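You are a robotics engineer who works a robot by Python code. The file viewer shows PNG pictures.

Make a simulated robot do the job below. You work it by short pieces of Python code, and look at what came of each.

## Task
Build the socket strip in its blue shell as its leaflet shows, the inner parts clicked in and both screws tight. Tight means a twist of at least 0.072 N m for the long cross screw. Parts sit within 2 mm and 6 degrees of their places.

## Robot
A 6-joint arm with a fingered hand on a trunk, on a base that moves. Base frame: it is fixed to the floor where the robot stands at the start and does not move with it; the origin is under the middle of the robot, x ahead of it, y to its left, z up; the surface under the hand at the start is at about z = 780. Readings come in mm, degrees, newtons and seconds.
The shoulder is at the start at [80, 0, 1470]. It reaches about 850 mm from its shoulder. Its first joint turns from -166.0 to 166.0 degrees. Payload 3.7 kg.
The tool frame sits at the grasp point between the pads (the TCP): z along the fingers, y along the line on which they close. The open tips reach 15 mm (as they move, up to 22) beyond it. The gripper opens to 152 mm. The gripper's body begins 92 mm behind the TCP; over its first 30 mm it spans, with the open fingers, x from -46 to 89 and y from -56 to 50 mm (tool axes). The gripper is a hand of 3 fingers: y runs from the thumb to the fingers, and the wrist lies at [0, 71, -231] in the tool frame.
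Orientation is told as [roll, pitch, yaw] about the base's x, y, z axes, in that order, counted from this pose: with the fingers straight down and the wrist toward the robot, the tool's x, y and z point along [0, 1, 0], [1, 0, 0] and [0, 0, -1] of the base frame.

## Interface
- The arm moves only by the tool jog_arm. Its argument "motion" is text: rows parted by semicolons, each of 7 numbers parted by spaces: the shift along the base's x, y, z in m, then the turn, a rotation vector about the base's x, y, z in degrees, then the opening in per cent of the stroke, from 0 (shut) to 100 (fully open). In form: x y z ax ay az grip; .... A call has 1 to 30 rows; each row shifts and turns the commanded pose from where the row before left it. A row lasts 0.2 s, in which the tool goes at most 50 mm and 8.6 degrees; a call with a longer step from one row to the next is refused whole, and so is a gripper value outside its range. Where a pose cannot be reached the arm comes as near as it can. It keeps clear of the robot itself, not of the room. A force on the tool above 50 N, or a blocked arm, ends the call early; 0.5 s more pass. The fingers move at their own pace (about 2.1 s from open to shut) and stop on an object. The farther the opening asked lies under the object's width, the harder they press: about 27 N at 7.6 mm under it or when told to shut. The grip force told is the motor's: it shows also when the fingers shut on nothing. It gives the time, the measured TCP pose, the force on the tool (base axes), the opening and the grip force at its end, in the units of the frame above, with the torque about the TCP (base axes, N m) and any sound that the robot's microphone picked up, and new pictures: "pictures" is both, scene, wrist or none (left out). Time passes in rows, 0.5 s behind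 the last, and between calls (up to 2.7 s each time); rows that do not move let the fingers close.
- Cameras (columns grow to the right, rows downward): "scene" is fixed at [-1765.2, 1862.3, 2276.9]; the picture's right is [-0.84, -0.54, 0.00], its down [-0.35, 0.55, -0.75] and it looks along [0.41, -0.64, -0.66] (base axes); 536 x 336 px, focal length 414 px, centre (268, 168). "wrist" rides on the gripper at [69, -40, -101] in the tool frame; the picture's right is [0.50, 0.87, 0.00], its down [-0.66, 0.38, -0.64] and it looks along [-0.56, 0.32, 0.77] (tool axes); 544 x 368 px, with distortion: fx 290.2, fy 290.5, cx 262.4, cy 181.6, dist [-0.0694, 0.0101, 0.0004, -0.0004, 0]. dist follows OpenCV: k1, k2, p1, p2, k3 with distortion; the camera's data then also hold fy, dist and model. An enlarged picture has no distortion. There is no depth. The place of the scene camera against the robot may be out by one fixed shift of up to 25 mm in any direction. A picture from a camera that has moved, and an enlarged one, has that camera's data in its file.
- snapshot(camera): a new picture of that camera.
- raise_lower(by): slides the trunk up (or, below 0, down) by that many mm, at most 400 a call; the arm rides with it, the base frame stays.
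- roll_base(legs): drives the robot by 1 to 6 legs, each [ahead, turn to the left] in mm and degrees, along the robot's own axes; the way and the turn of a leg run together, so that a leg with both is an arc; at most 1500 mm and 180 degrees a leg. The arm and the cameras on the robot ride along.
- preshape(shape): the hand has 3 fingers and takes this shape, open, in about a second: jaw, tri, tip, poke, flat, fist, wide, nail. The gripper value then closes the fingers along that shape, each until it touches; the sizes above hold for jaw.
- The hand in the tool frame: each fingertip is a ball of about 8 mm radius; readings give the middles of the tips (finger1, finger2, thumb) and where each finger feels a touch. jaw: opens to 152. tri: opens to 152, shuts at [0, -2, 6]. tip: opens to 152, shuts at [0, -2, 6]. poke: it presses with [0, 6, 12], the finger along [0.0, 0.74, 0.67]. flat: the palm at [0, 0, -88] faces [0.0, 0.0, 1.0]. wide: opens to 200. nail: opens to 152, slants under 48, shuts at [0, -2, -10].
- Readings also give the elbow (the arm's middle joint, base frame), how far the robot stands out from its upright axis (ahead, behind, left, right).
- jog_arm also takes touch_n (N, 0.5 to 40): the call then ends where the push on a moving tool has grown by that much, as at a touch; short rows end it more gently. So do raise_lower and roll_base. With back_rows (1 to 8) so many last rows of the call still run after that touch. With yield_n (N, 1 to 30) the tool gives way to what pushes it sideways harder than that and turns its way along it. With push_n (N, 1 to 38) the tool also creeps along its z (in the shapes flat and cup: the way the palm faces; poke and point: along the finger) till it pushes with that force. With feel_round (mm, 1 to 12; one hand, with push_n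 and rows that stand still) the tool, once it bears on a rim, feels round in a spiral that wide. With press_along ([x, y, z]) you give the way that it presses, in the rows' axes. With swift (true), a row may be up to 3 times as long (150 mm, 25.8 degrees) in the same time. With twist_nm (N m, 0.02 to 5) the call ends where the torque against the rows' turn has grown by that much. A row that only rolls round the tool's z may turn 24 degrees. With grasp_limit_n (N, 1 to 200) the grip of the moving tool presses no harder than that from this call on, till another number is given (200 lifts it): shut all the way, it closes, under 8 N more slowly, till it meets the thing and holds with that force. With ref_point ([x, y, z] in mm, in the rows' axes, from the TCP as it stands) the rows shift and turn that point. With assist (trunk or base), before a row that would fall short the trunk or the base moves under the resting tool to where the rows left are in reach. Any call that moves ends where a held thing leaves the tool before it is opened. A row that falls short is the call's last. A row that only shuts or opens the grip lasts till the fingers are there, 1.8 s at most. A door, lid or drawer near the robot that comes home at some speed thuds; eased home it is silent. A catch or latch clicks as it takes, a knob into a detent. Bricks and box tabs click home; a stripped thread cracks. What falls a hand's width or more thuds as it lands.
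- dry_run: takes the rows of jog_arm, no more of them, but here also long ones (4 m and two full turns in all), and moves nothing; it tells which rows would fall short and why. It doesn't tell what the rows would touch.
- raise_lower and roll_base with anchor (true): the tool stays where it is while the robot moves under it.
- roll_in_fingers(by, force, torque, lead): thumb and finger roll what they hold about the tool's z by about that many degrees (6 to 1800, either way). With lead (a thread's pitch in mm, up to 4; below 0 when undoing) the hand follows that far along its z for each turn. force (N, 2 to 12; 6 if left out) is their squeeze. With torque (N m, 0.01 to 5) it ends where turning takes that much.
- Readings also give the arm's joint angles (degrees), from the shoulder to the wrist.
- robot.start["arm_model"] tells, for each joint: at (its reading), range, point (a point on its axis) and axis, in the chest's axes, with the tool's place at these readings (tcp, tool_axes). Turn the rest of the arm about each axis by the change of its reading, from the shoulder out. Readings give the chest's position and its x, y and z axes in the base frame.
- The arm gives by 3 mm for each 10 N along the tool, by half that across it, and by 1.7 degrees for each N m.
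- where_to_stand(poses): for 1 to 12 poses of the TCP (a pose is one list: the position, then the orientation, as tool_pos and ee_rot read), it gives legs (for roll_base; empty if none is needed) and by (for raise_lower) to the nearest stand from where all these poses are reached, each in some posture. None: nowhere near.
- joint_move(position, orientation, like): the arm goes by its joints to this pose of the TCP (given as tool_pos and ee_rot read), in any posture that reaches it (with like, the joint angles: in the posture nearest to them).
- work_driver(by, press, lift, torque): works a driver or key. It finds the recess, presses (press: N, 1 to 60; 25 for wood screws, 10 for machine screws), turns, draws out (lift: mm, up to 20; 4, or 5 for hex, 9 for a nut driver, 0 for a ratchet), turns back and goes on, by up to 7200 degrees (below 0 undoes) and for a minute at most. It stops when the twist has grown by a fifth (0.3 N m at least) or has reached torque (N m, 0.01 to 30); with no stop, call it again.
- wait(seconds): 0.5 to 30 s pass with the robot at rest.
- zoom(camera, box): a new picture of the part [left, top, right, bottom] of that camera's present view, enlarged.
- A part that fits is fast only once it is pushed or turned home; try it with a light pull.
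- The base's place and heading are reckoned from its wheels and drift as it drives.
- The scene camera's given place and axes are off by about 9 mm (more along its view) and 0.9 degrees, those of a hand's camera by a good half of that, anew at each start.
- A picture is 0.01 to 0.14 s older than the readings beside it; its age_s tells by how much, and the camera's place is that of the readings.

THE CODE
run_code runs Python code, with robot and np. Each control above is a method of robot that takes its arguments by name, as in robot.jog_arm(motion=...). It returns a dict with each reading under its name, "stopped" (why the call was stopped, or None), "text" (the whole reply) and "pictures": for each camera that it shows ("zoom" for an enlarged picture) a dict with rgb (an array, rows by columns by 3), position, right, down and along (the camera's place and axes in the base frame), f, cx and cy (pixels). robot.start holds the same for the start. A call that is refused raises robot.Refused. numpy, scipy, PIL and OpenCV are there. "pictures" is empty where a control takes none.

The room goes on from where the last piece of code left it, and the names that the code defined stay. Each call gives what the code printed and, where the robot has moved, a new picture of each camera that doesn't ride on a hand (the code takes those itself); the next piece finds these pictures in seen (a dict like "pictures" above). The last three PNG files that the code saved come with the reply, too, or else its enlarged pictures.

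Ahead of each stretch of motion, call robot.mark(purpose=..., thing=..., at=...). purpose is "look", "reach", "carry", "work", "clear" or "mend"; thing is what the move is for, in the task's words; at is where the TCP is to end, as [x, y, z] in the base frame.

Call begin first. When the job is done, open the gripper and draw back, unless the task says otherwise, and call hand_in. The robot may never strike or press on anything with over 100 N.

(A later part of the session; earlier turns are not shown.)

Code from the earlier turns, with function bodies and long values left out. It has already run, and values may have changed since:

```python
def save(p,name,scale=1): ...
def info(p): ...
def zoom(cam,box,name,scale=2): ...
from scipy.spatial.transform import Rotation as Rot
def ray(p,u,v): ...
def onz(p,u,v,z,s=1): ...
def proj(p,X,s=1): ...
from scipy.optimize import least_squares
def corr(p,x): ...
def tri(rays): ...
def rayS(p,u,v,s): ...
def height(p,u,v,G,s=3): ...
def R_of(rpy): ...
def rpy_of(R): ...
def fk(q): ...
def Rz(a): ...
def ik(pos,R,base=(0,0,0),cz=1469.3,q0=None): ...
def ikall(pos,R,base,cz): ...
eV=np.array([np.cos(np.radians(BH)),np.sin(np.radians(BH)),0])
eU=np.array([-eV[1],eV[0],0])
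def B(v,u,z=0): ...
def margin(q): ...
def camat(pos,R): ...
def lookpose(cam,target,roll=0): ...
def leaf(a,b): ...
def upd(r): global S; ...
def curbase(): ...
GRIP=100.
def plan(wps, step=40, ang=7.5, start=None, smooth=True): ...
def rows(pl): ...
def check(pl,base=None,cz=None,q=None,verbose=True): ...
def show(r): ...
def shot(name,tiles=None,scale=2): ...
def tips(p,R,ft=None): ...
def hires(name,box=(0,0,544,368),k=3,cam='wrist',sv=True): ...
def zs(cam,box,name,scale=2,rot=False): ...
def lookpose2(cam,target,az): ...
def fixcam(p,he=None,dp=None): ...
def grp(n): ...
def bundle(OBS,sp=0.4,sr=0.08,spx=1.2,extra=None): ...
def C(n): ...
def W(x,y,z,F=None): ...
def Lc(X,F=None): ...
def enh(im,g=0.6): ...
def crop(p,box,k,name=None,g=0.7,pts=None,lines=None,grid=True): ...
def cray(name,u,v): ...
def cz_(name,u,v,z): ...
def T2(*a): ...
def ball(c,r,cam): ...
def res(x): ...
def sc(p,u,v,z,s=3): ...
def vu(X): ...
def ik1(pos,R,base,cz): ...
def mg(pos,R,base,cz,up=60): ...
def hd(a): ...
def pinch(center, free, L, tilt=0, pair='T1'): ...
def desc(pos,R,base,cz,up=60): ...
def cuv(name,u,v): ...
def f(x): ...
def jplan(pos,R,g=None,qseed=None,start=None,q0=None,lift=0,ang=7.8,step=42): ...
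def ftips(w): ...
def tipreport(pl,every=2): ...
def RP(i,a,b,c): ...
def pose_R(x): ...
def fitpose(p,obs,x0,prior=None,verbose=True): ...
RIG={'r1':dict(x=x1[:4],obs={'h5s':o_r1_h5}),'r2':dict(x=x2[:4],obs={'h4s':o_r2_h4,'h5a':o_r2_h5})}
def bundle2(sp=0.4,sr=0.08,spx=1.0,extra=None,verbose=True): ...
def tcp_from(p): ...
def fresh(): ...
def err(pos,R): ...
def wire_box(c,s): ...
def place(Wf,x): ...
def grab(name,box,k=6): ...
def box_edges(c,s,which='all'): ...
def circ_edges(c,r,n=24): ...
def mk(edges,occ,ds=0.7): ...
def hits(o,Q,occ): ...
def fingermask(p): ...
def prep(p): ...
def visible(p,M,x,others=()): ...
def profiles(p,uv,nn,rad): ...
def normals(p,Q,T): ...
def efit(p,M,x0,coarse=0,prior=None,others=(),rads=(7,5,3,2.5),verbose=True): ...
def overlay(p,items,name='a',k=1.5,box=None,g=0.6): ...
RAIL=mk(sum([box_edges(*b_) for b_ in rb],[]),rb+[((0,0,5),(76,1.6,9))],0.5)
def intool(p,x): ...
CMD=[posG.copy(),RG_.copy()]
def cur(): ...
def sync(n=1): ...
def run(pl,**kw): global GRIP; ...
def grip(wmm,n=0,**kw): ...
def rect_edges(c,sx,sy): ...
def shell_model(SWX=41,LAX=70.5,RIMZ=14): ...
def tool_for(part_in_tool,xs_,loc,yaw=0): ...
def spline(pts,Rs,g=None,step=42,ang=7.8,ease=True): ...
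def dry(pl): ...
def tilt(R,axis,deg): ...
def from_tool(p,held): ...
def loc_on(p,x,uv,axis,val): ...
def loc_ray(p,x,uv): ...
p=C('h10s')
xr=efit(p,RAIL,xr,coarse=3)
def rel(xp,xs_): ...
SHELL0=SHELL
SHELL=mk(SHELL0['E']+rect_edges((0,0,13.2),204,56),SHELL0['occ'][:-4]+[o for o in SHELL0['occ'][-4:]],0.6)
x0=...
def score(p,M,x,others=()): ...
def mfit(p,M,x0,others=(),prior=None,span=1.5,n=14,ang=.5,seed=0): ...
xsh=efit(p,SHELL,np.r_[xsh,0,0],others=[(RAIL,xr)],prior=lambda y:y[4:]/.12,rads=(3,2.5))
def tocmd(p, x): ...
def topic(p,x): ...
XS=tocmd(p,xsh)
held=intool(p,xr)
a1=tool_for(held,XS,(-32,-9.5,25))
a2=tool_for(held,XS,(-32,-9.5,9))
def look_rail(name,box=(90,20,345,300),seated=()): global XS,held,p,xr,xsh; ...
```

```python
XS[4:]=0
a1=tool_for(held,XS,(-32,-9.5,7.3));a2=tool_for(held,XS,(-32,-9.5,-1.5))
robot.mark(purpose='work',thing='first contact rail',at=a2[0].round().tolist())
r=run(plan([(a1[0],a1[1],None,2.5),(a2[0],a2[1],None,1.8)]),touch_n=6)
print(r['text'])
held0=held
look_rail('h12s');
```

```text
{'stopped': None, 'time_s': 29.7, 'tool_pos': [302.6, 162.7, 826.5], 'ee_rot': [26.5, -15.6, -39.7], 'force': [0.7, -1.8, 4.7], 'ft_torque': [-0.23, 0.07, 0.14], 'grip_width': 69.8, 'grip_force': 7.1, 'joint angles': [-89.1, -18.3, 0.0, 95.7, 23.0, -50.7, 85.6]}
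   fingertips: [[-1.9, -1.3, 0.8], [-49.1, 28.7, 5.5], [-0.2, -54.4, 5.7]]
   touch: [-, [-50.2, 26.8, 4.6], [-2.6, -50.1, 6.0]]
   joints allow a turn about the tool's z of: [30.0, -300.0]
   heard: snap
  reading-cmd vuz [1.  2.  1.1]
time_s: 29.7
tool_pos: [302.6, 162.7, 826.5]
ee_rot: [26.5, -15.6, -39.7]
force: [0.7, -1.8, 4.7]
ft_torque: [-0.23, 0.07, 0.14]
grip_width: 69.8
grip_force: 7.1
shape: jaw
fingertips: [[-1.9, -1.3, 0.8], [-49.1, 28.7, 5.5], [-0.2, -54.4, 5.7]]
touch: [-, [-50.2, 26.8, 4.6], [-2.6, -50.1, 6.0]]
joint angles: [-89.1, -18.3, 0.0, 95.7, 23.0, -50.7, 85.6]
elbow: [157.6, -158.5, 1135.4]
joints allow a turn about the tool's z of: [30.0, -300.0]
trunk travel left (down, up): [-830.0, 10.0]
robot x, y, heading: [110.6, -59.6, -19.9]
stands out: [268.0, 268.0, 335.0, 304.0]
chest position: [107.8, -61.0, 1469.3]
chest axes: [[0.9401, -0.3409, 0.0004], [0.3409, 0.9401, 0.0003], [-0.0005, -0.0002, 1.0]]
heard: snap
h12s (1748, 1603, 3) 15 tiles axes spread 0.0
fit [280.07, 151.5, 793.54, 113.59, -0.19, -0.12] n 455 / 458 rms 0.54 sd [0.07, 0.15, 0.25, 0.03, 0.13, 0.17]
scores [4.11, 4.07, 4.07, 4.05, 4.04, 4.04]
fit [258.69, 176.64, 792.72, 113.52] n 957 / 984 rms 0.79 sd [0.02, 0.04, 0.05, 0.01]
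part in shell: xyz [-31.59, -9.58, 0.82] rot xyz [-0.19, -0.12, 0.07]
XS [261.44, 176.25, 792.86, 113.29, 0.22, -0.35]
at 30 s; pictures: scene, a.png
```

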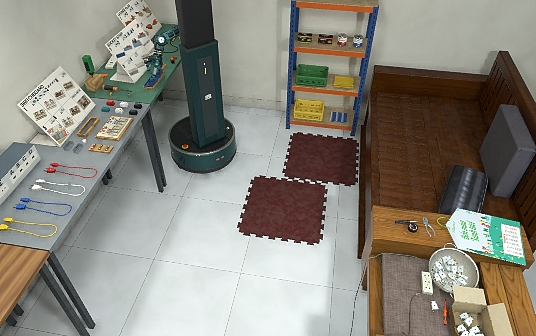

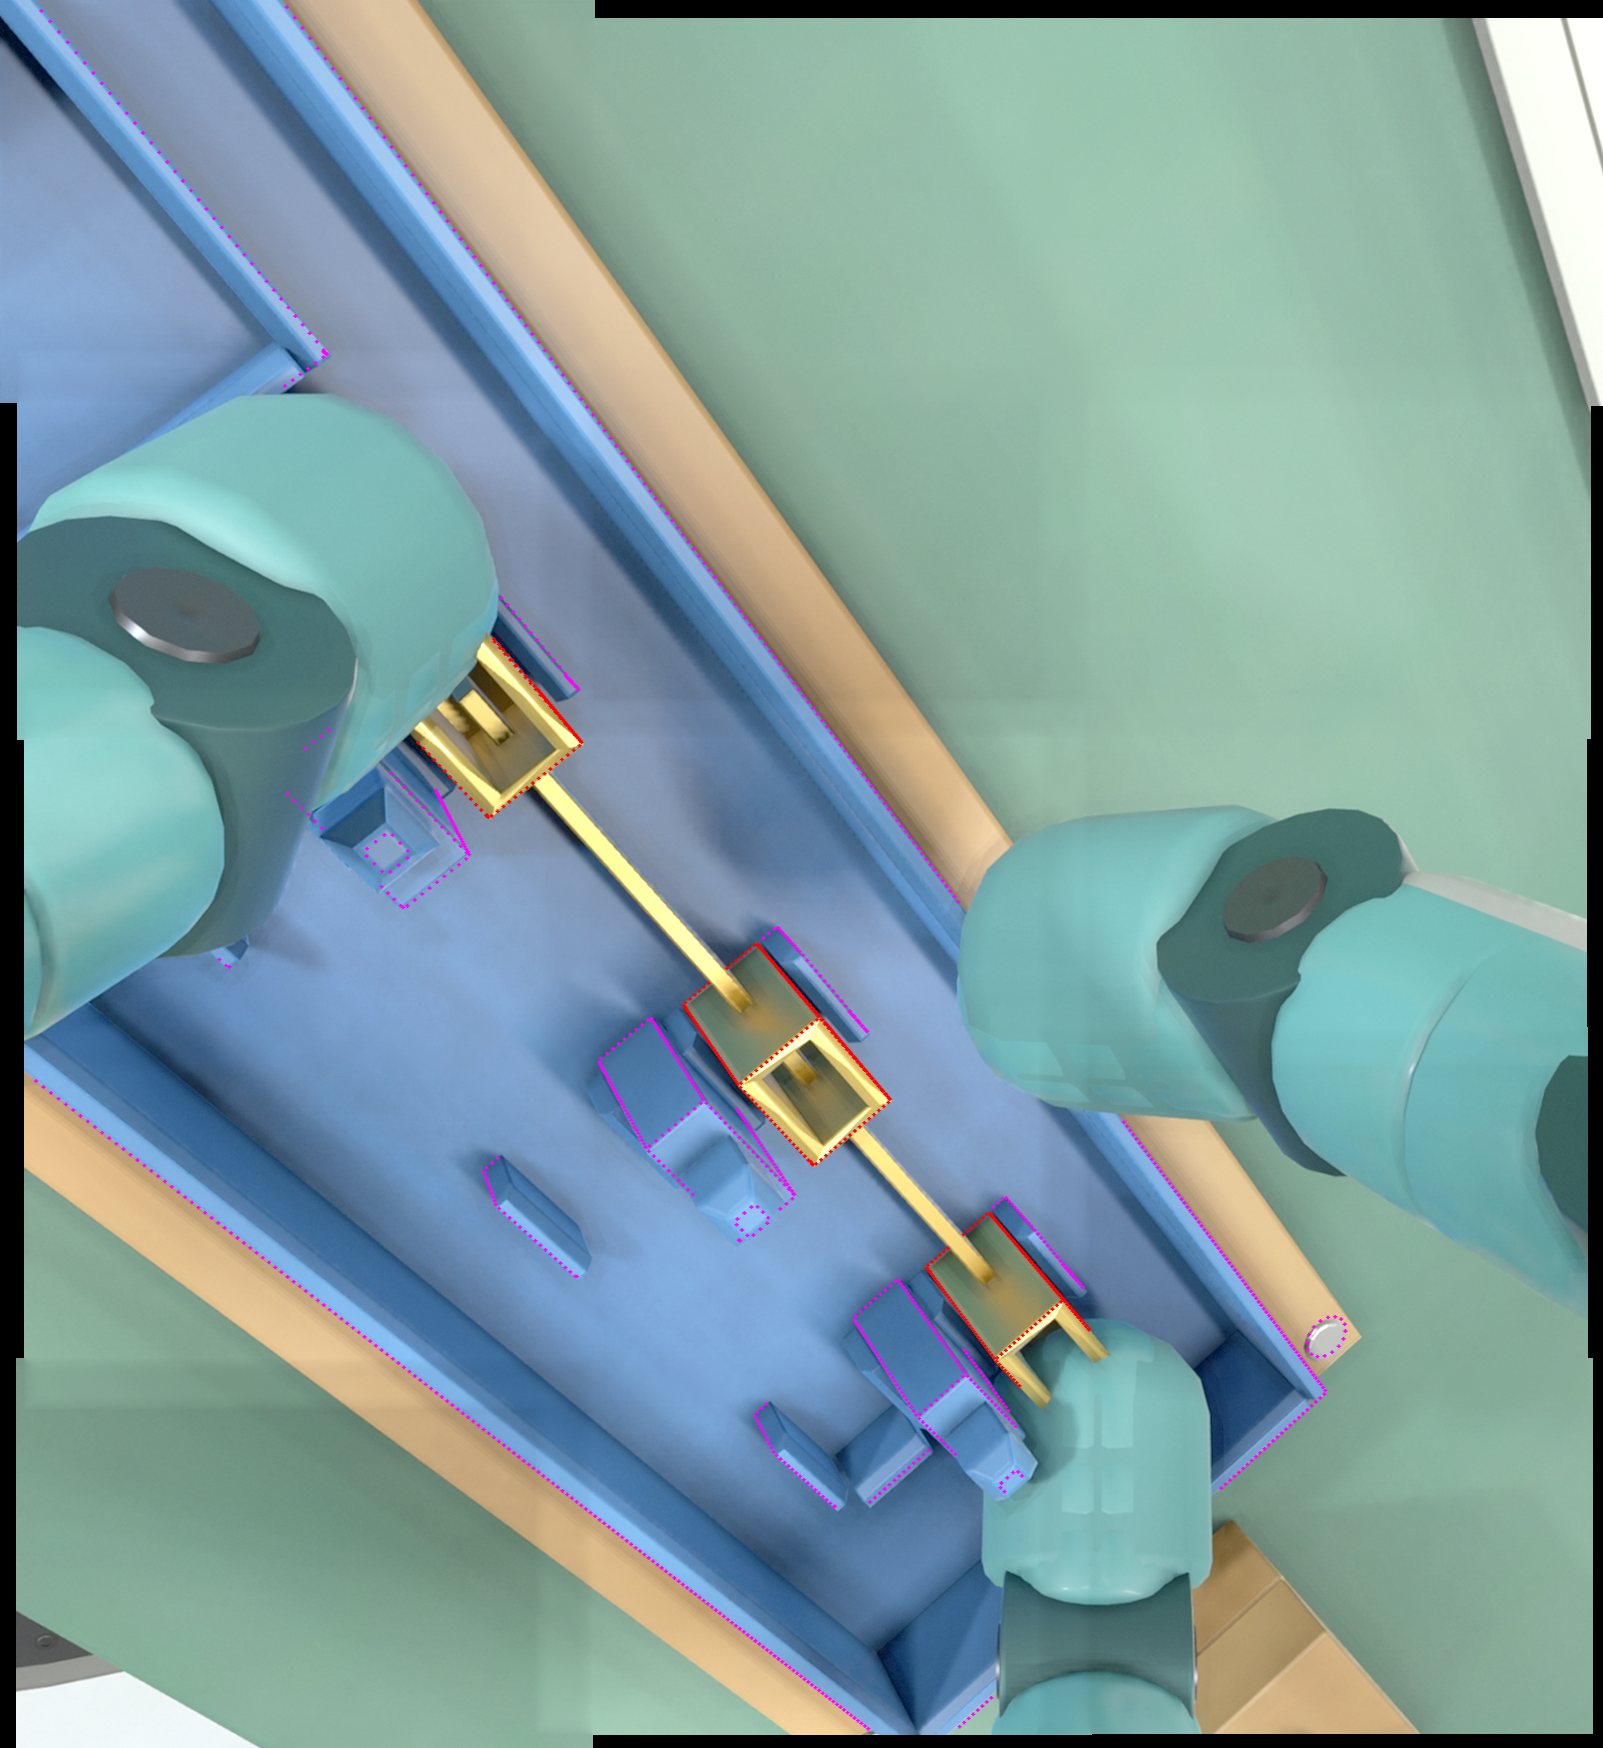

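```python
p0,R0c=cur()
r=run(plan([(p0+[0,0,3.2],None,None,1.6),(p0+[0,0,3.2],None),(p0+[0,0,3.2],None)]))
XS[2]=794.2
p=grab('h13s',(90,20,345,300));xr=efit(p,RAIL,from_tool(p,held),coarse=1.5)
xsh=mfit(p,SHELL,topic(p,XS)[:4],others=[(RAIL,xr)],n=8,span=1.3,ang=.2);rel(xr,xsh);print(tocmd(p,xsh))
```

```text
{'stopped': None, 'time_s': 31.2, 'tool_pos': [301.3, 161.2, 826.8], 'ee_rot': [26.6, -15.5, -39.8], 'force': [-0.3, -0.6, -0.2], 'ft_torque': [0.01, -0.04, -0.02], 'grip_width': 70.0, 'grip_force': 6.9, 'joint angles': [-89.2, -18.5, 0.0, 96.1, 22.8, -50.7, 85.9]}
   mean force: [-0.19, -0.08, -0.42]
   fingertips: [[-1.9, -1.3, 0.8], [-48.4, 27.4, 5.4], [-0.2, -56.0, 5.4]]
   touch: [-, [-48.4, 25.9, 5.9], [-2.8, -50.6, 6.1]]
   joints allow a turn about the tool's z of: [30.0, -300.0]
  reading-cmd vuz [-0.8  1.1 -1.8]
h13s (1748, 1603, 3) 15 tiles axes spread 0.0
fit [281.16, 150.72, 794.67, 113.48, -0.7, -0.05] n 451 / 458 rms 0.78 sd [0.07, 0.16, 0.26, 0.03, 0.13, 0.18]
scores [3.83, 3.82, 3.81, 3.8, 3.74, 3.73]
fit [259.83, 175.87, 793.72, 113.36] n 933 / 988 rms 0.8 sd [0.02, 0.04, 0.05, 0.01]
part in shell: xyz [-31.55, -9.62, 0.96] rot xyz [-0.7, -0.05, 0.12]
[261.5 176.3 795.5 113.4   0.3  -0.2]
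at 31 s; pictures: scene, 303_zoom.png, 304_zoom.png, 305_zoom.png
```

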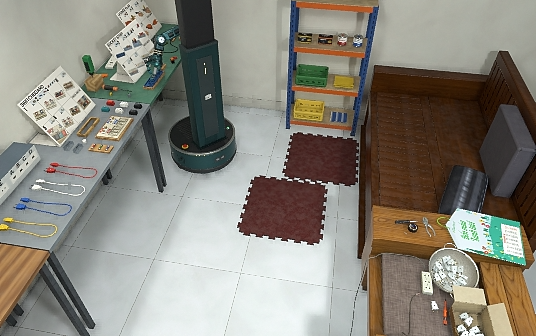

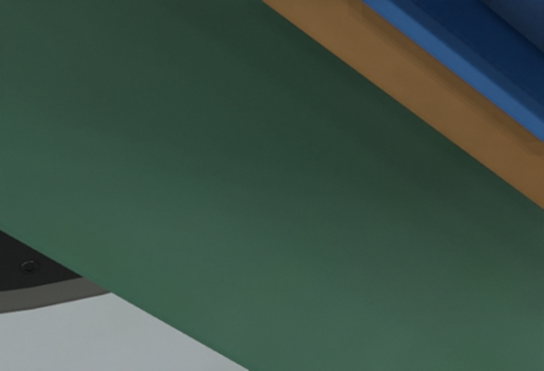

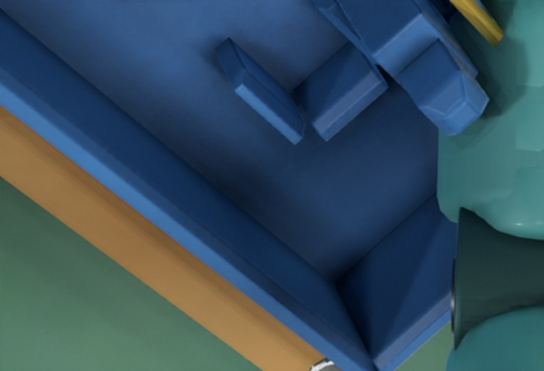

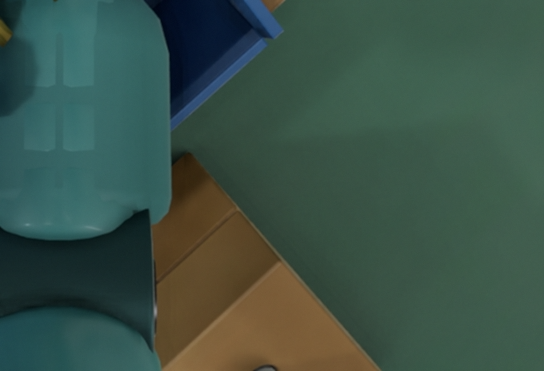

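```python
p0,R0c=cur()
r=run(plan([(p0+[0,0,2.2],None,None,1.2),(p0+[0,0,2.2],None),(p0+[0,0,2.2],None)]))
p=grab('h14s',(90,20,345,300));xr=efit(p,RAIL,from_tool(p,held),coarse=1.5)
xsh=mfit(p,SHELL,topic(p,XS+[0,0,2,0,0,0])[:4],others=[(RAIL,xr)],n=8,span=1.3,ang=.2);rel(xr,xsh);print(tocmd(p,xsh));overlay(p,[(RAIL,xr),(SHELL,xsh)],k=1,box=(500,800,1500,1748))
```

```text
{'stopped': None, 'time_s': 32.5, 'tool_pos': [302.1, 161.9, 828.5], 'ee_rot': [26.6, -15.5, -39.9], 'force': [-0.5, -0.6, -0.4], 'ft_torque': [-0.05, -0.02, -0.03], 'grip_width': 70.8, 'grip_force': 6.9, 'joint angles': [-89.1, -18.5, 0.0, 96.6, 22.7, -51.2, 86.0]}
   mean force: [-1.45, -0.87, -0.57]
   fingertips: [[-1.9, -1.3, 0.8], [-48.4, 27.4, 5.4], [-0.2, -56.0, 5.4]]
   touch: [-, [-49.2, 26.2, 6.3], [-3.7, -51.2, 6.4]]
   joints allow a turn about the tool's z of: [30.0, -300.0]
  reading-cmd vuz [ 0.3  1.5 -2.3]
h14s (1748, 1603, 3) 15 tiles axes spread 0.0
fit [281.67, 152.97, 796.96, 113.38, 0.26, 0.05] n 459 / 462 rms 0.49 sd [0.07, 0.15, 0.25, 0.03, 0.12, 0.17]
scores [3.48, 3.46, 3.43, 3.43, 3.43, 3.41]
fit [260.26, 178.51, 796.47, 113.37] n 960 / 993 rms 0.84 sd [0.02, 0.04, 0.05, 0.01]
part in shell: xyz [-31.94, -9.53, 0.49] rot xyz [0.26, 0.05, 0.01]
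[261.1 176.6 798.  113.4   0.2  -0.3]
at 33 s; pictures: scene, a.png
```

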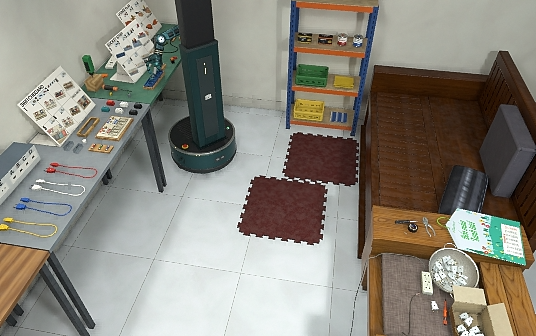

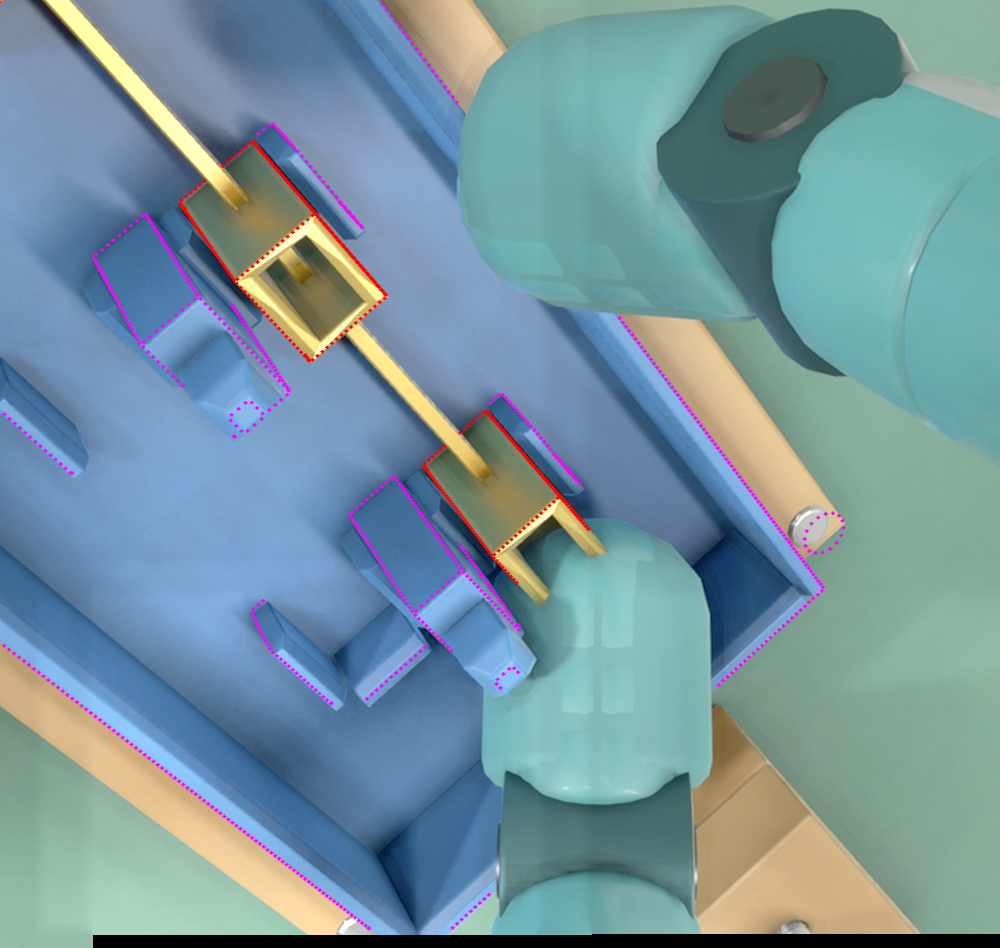

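```python
p0,R0c=cur()
r=run(plan([(p0+[0,0,-4.4],None,None,2.2),(p0+[0,0,-4.4],None,88/1.52)]))
```

```text
{'stopped': None, 'time_s': 34.6, 'tool_pos': [302.2, 164.0, 827.8], 'ee_rot': [26.5, -15.7, -39.6], 'force': [0.4, 0.5, 4.5], 'ft_torque': [-0.26, 0.0, 0.04], 'grip_width': 96.7, 'grip_force': 0.2, 'joint angles': [-89.2, -18.2, 0.0, 96.0, 22.6, -51.0, 85.9]}
   fingertips: [[43.4, 25.3, 6.4], [-51.8, 30.2, 6.8], [0.0, -57.4, 6.6]]
   touch: [-, [-57.7, 29.5, 5.2], -]
   joints allow a turn about the tool's z of: [30.0, -300.0]
  reading-cmd vuz [1.1 3.4 1.4]
at 35 s; pictures: scene
```

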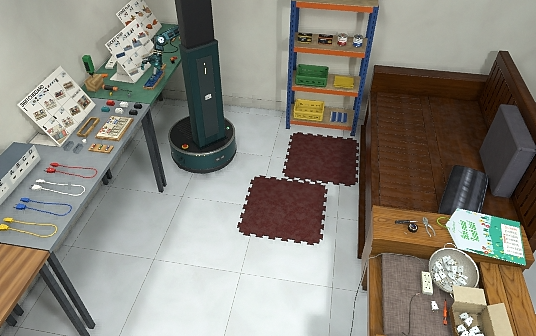

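```python
p0,R0c=cur();g=103/1.52
robot.mark(purpose='clear',thing='first contact rail',at=(p0+[0,0,34]).round().tolist())
r=run([(p0,R0c,GRIP),(p0+[0,0,2.5],R0c,g),(p0+[0,0,2.5],R0c,g),(p0+[0,0,7],R0c,g),(p0+[0,0,16],R0c,g),(p0+[0,0,34],R0c,g)])
XS[2]=794.2;XS[4:]=0
p=grab('h15s',(90,20,345,300))
def inshell(xs_,loc,yaw=0):
    R=pose_R(xs_);e=Rot.from_matrix(R@Rz(yaw)).as_euler('xyz',degrees=True);return np.r_[xs_[:3]+R@np.array(loc,float),e[2],e[0],e[1]]
x_=topic(p,XS);xsh=mfit(p,SHELL,x_[:4],others=[(RAIL,inshell(x_,(-32,-9.5,0)))],n=8,span=1.3,ang=.2)
xr=efit(p,RAIL,inshell(xsh,(-32,-9.5,0)),others=[(SHELL,xsh)]);rel(xr,xsh);print(tocmd(p,xsh));overlay(p,[(RAIL,xr),(SHELL,xsh)],k=1)
```

```text
{'stopped': None, 'time_s': 36.2, 'tool_pos': [301.9, 162.2, 859.5], 'ee_rot': [26.6, -15.6, -39.8], 'force': [-0.3, -0.3, -0.6], 'ft_torque': [0.02, 0.01, 0.04], 'grip_width': 102.1, 'grip_force': 0.3, 'joint angles': [-89.1, -20.2, 0.0, 104.8, 21.1, -57.2, 88.9]}
   fingertips: [[52.3, 29.6, 6.0], [-52.0, 30.7, 5.8], [0.2, -59.7, 5.2]]
   joints allow a turn about the tool's z of: [30.0, -300.0]
  reading-cmd vuz [ 0.2  1.8 -0.9]
h15s (1748, 1603, 3) 15 tiles axes spread 0.0
scores [4.18, 4.17, 4.16, 4.16, 4.16, 4.16]
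fit [260.21, 176.05, 793.0, 113.27] n 1142 / 1162 rms 0.75 sd [0.02, 0.05, 0.07, 0.01]
fit [281.52, 150.68, 793.91, 113.31, -0.24, -0.08] n 495 / 498 rms 0.57 sd [0.08, 0.18, 0.35, 0.03, 0.14, 0.23]
part in shell: xyz [-31.72, -9.56, 0.91] rot xyz [-0.24, -0.08, 0.04]
[261.2 176.3 794.3 113.3   0.2  -0.2]
at 36 s; pictures: scene, a.png
```

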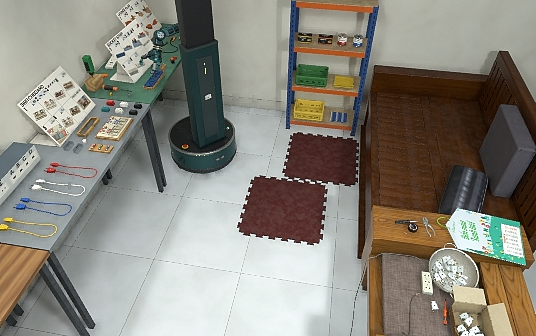

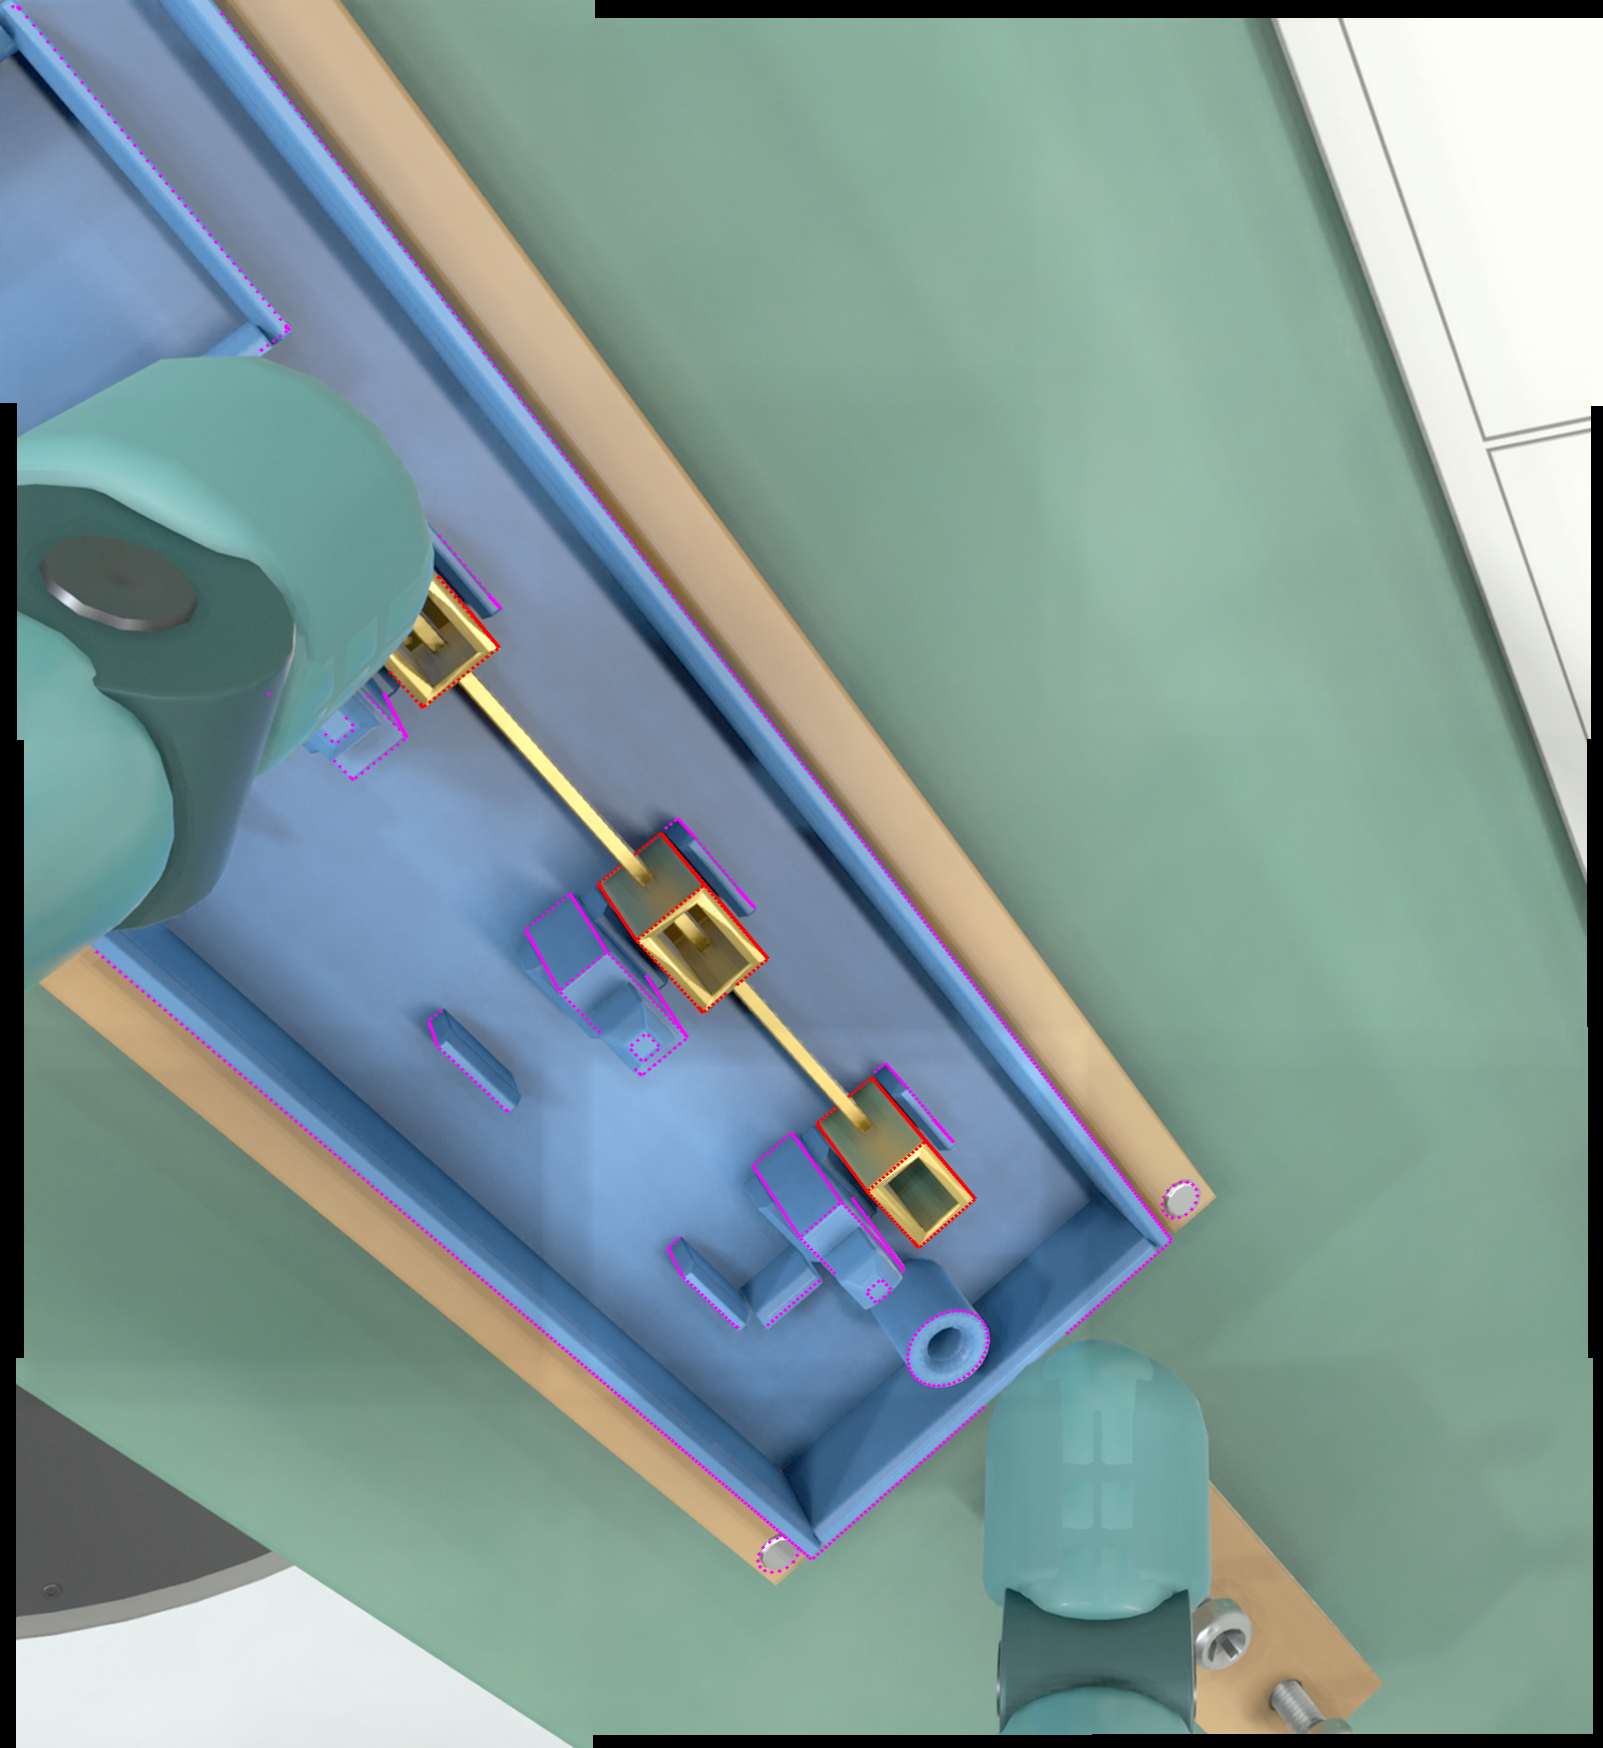

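```python
XS=tocmd(p,xsh);XS[4:]=0;XS[3]=113.3
x2=RIG['r2']['x'];c2=np.r_[x2[:2],x2[2]+13.7]
posA,RA=pinch(c2+[0,0,30],x2[3]-90,86,30,'T2');print(vu(posA),rpy_of(RA))
p0,R0c=cur()
pl=spline([B(385,-60,874),B(385,-250,876),B(405,-370,872),posA],[tilt(R0c,eU,12),tilt(tilt(R0c,eV,-6),[0,0,1],-5),tilt(RA,[0,0,1],5),RA],g=114/1.52,step=44)
check(pl,verbose=False);tipreport(pl);dry(pl);
```

```text
[ 463.3 -455.4  844.9] [ 26.6 -14.5 -58.2]
rows 13 worst 0.0 margin 7.3 q end [ 14.  22.  52.  30. -92.   8.]
[341.  34. 860.] [ 26. -15. -40.] [[395, 35, 885], [319, -19, 841], [317, 84, 840]]
[373. -23. 871.] [ 20. -12. -38.] [[431, -21, 889], [348, -76, 854], [346, 29, 853]]
[ 389. -108.  875.] [ 18. -12. -39.] [[449, -107, 891], [363, -162, 860], [363, -56, 856]]
[ 385. -195.  876.] [ 21. -17. -42.] [[443, -195, 898], [358, -250, 861], [362, -143, 852]]
[ 388. -283.  876.] [ 24. -19. -46.] [[445, -286, 902], [358, -336, 859], [369, -228, 850]]
[ 404. -368.  872.] [ 27. -15. -53.] [[461, -380, 899], [369, -417, 851], [392, -309, 851]]
[ 449. -440.  852.] [ 27. -14. -57.] [[506, -457, 879], [410, -487, 831], [441, -380, 831]]
[ 463. -455.  845.] [ 27. -14. -58.] [[520, -473, 872], [423, -502, 823], [456, -394, 823]]
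every row is in reach
at 36 s; pictures: scene
```

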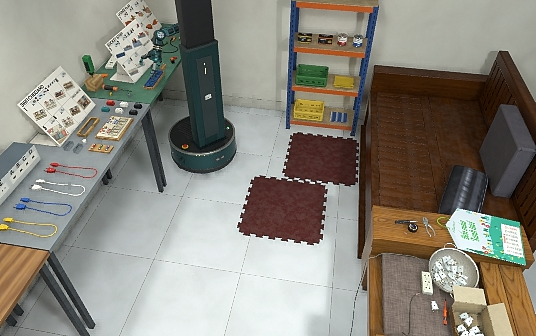

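```python
robot.mark(purpose='reach',thing='second contact rail',at=(posA-[0,0,30]).round().tolist())
r=run(pl)
p=grab('h16s',(110,90,290,255));x=efit(p,RAIL,topic(p,np.r_[x2,0,0])[:4],coarse=4);x=mfit(p,RAIL,x,n=6);overlay(p,[(RAIL,x)],k=1)
xc=tocmd(p,x);print(xc);shot('b');
```

```text
{'stopped': None, 'time_s': 39.5, 'tool_pos': [599.8, -245.2, 844.9], 'ee_rot': [26.4, -15.0, -58.2], 'force': [0.0, -0.4, 1.0], 'ft_torque': [-0.02, -0.03, -0.04], 'grip_width': 112.3, 'grip_force': 0.1, 'joint angles': [13.7, 22.3, 0.0, 51.9, 29.8, -91.4, 7.9]}
   fingertips: [[56.1, 31.6, 6.5], [-56.7, 32.2, 6.2], [-0.5, -64.9, 6.4]]
   joints allow a turn about the tool's z of: [150.0, -180.0]
  reading-cmd vuz [-1.4  0.9  0. ]
h16s (1016, 1105, 3) 9 tiles axes spread 0.0
fit [577.16, -247.08, 781.81, 95.13] n 592 / 592 rms 0.45 sd [0.01, 0.06, 0.14, 0.03]
scores [5.47, 5.46, 5.46, 5.46, 5.46, 5.46]
fit [577.16, -247.08, 781.81, 95.13] n 592 / 592 rms 0.45 sd [0.01, 0.06, 0.14, 0.03]
[ 579.  -247.2  781.1   95.1    0.2   -0.5]
at 39 s; pictures: scene, a.png, b.png
```

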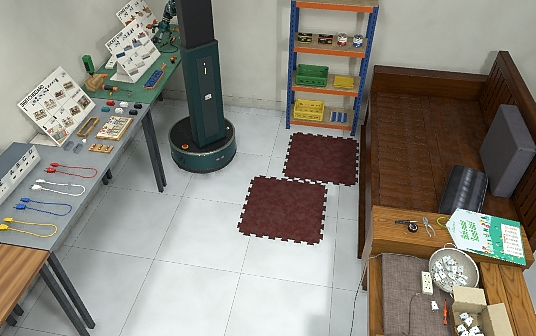

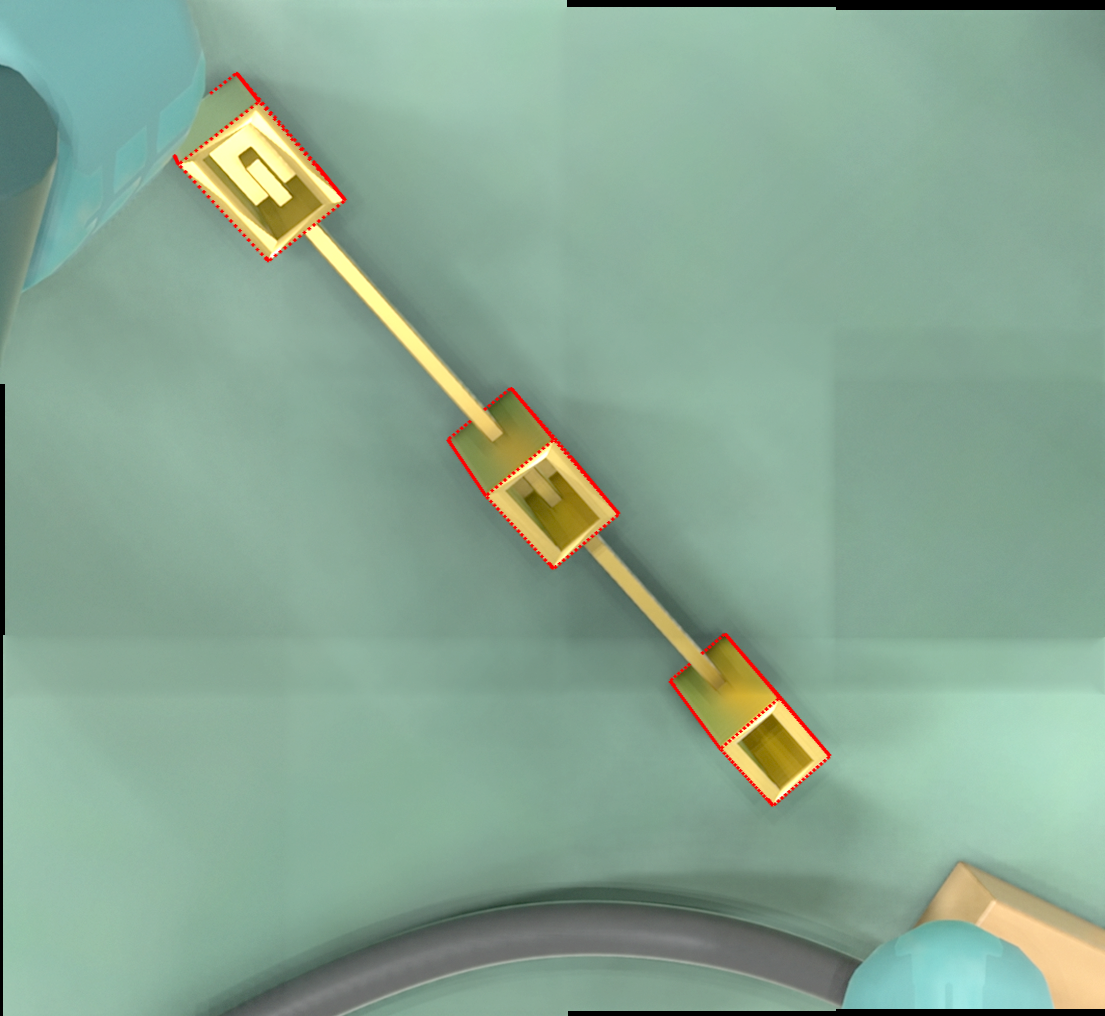

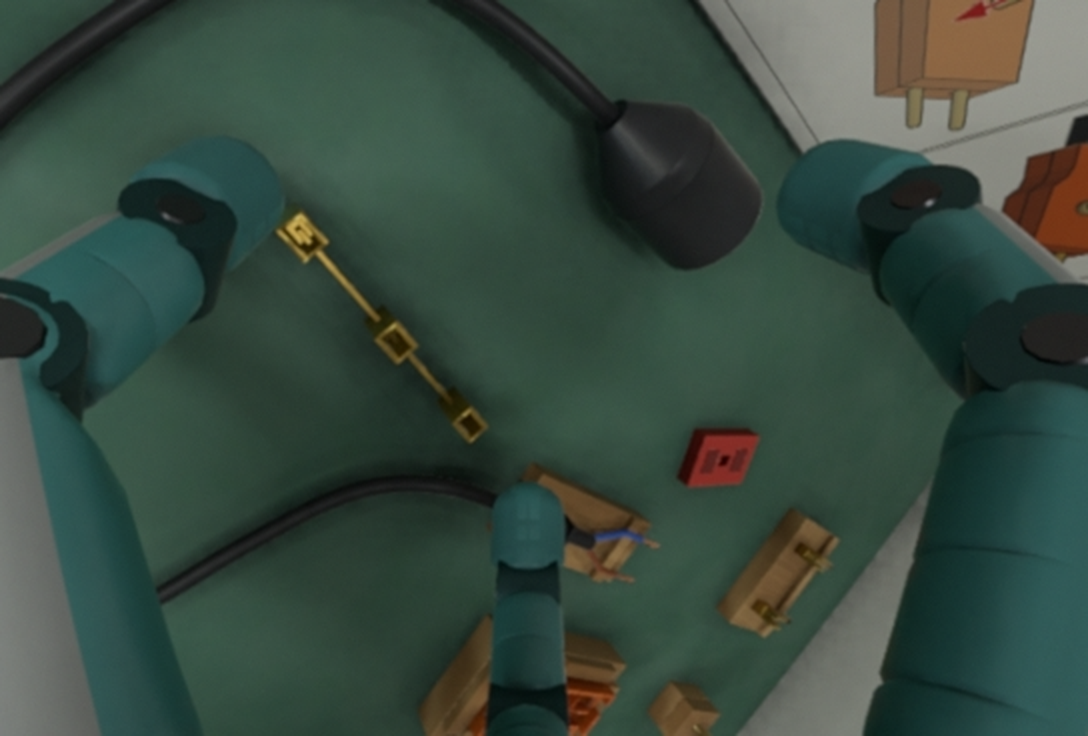

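```python
for uv in((600,903),(700,912),(800,940),(850,962)):
    for z in (788,795):
        X=onz(p,*uv,z)-x[:3];print(uv,z,round(X@hd(x[3]),1),round(X@hd(x[3]+90),1),end=' | ')
    print()
X=onz(p,961,863,781)-x[:3];print('rest corner',round(X@hd(x[3]),1),round(X@hd(x[3]+90),1))
pr=grab('h16a',(330,200,400,255));crop(pr,(60,20,420,340),4,'a',g=.7);print(pr['tp']-CMD[0])
```

```text
(600, 903) 788 -45.3 25.8 | (600, 903) 795 -40.4 24.5 | 
(700, 912) 788 -55.5 18.9 | (700, 912) 795 -50.1 17.9 | 
(800, 940) 788 -68.6 13.1 | (800, 940) 795 -62.6 12.3 | 
(850, 962) 788 -76.5 10.6 | (850, 962) 795 -70.2 10.0 | 
rest corner -82.8 -7.5
h16a (381, 563, 3) 1 tiles axes spread 0.0
[-2.1  0.7  0.8]
at 39 s; pictures: a.png
```

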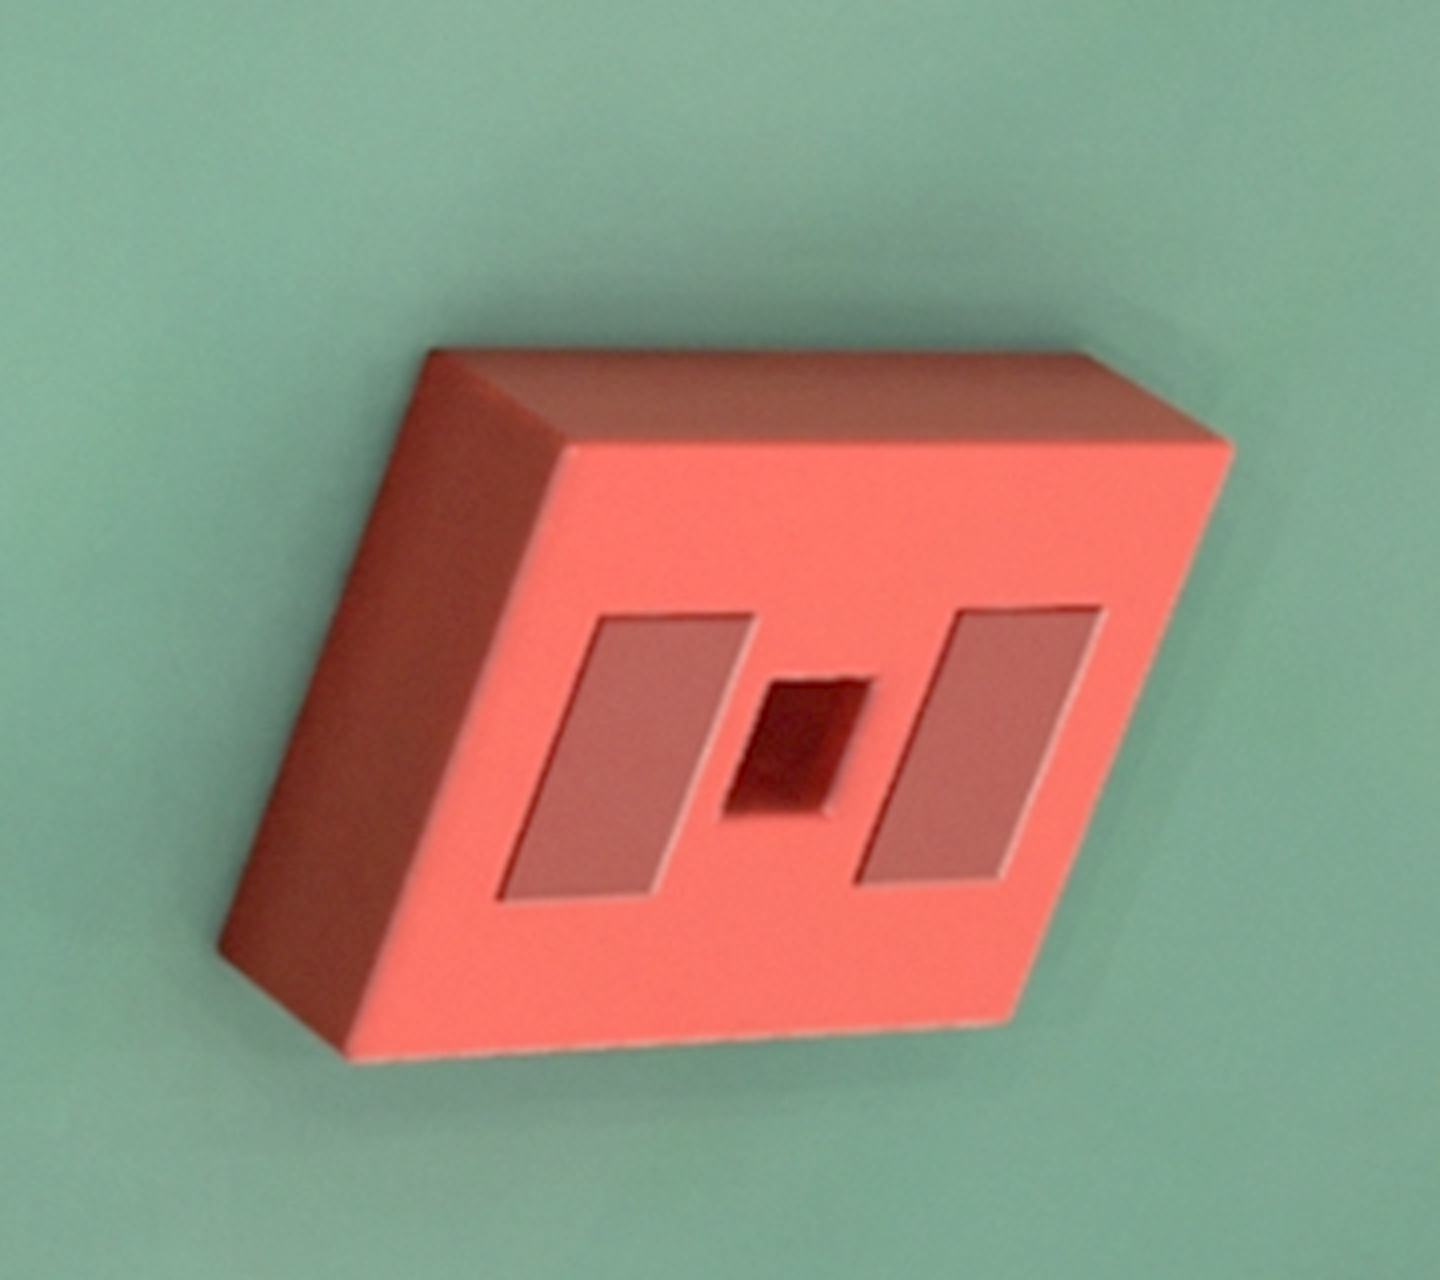

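```python
ob=[((-1,-1,1),(568,441)),((1,-1,1),(1236,440)),((1,1,1),(1013,1019)),((-1,1,1),(350,1063)),((-1,-1,0),(431,347)),((1,-1,0),(1085,351)),((-1,1,0),(216,948))]
for sg in (1,-1):
    def f(y): return np.concatenate([proj(pr,np.array([y[0],y[1],x[2]])+hd(y[2])*a*y[3]/2+hd(y[2]+90)*sg*b*y[4]/2+[0,0,c*y[5]])[0]-cuv('a',*uv) for (a,b,c),uv in ob])
    s=least_squares(f,[660,-390,-45,35,27,9]);print(sg,np.round(s.x,2).tolist(),np.abs(s.fun).max())
red2=s.x.copy();red2[:2]-=(pr['tp']-CMD[0])[:2]
print([np.round((cz_('a',*uv,x[2]+s.x[5])-[s.x[0],s.x[1],0])@np.c_[hd(s.x[2]),hd(s.x[2]+90)],1).tolist() for uv in((768,680),(876,676),(830,815),(720,818),(600,615),(655,893),(957,609),(1001,879))])
c2=np.r_[xc[:2],xc[2]+13.7];posG,RG_=pinch(c2,xc[3]-90,86,30,'T2')
r=run(plan([(posG+[0,0,14],RG_,109.5/1.52,16),(posG,RG_,109.5/1.52,7)]),touch_n=4)
if not r['stopped']:
    r=grip(0,grasp_limit_n=8.5)
```

```text
1 [665.06, -392.99, -42.78, 35.87, -25.68, 7.61] 0.8973070935967371
-1 [665.06, -392.99, -42.78, 35.87, 25.68, 7.61] 0.8973070312651998
[[-3.1, 2.9], [2.7, 2.9], [3.0, -3.1], [-3.0, -3.1], [-13.3, 5.8], [-5.0, -6.2], [5.8, 5.7], [14.2, -6.4]]
{'stopped': None, 'time_s': 41.2, 'tool_pos': [601.9, -243.0, 812.6], 'ee_rot': [26.4, -15.0, -58.2], 'force': [0.0, 0.1, -0.1], 'ft_torque': [-0.01, -0.01, 0.02], 'grip_width': 109.9, 'grip_force': 0.1, 'joint angles': [13.4, 27.4, 0.0, 35.1, 30.2, -81.2, 2.3]}
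   fingertips: [[54.2, 30.8, 7.2], [-53.9, 31.2, 7.0], [-0.6, -63.3, 5.8]]
   joints allow a turn about the tool's z of: [230.0, -260.0]
  reading-cmd vuz [ 1.3  1.9 -2.2]
{'stopped': None, 'time_s': 42.3, 'tool_pos': [601.9, -243.2, 812.7], 'ee_rot': [26.4, -15.0, -58.2], 'force': [-0.4, -0.2, 0.8], 'ft_torque': [-0.02, -0.01, 0.0], 'grip_width': 99.6, 'grip_force': 0.1, 'joint angles': [13.5, 27.4, 0.0, 35.1, 30.2, -81.3, 2.3]}
   mean force: [0.11, 0.18, 0.21]
   fingertips: [[45.8, 26.2, 6.6], [-52.0, 29.6, 6.9], [0.3, -60.3, 5.9]]
   joints allow a turn about the tool's z of: [230.0, -260.0]
  reading-cmd vuz [ 1.2  1.7 -2.1]
at 43 s; pictures: scene
```

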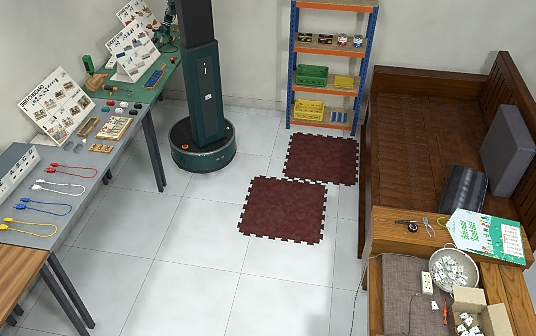

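```python
r=grip(0,n=3)
p=grab('h17s',(130,105,300,255));xr=efit(p,RAIL,topic(p,xc),coarse=2.5);overlay(p,[(RAIL,xr)],k=1);held=intool(p,xr);print(held[0])
```

```text
{'stopped': None, 'time_s': 45.9, 'tool_pos': [601.9, -243.2, 812.7], 'ee_rot': [26.4, -15.0, -58.2], 'force': [-1.0, -0.2, 0.0], 'ft_torque': [0.0, 0.0, 0.0], 'grip_width': 68.2, 'grip_force': 8.2, 'joint angles': [13.5, 27.4, 0.0, 35.1, 30.2, -81.2, 2.3]}
   mean force: [-0.14, -0.04, -0.16]
   fingertips: [[-8.0, -3.3, -1.4], [-48.6, 28.4, 5.9], [0.0, -55.9, 5.8]]
   touch: [-, [-45.8, 22.7, 5.3], [-3.0, -50.2, 5.7]]
   joints allow a turn about the tool's z of: [230.0, -260.0]
  reading-cmd vuz [ 1.2  1.7 -2.1]
h17s (918, 1037, 3) 6 tiles axes spread 0.0
fit [578.35, -245.59, 783.63, 95.52, -2.06, -0.59] n 440 / 447 rms 0.51 sd [0.03, 0.16, 0.24, 0.03, 0.13, 0.16]
[-30.3 -17.7  16. ]
at 46 s; pictures: scene, a.png
```

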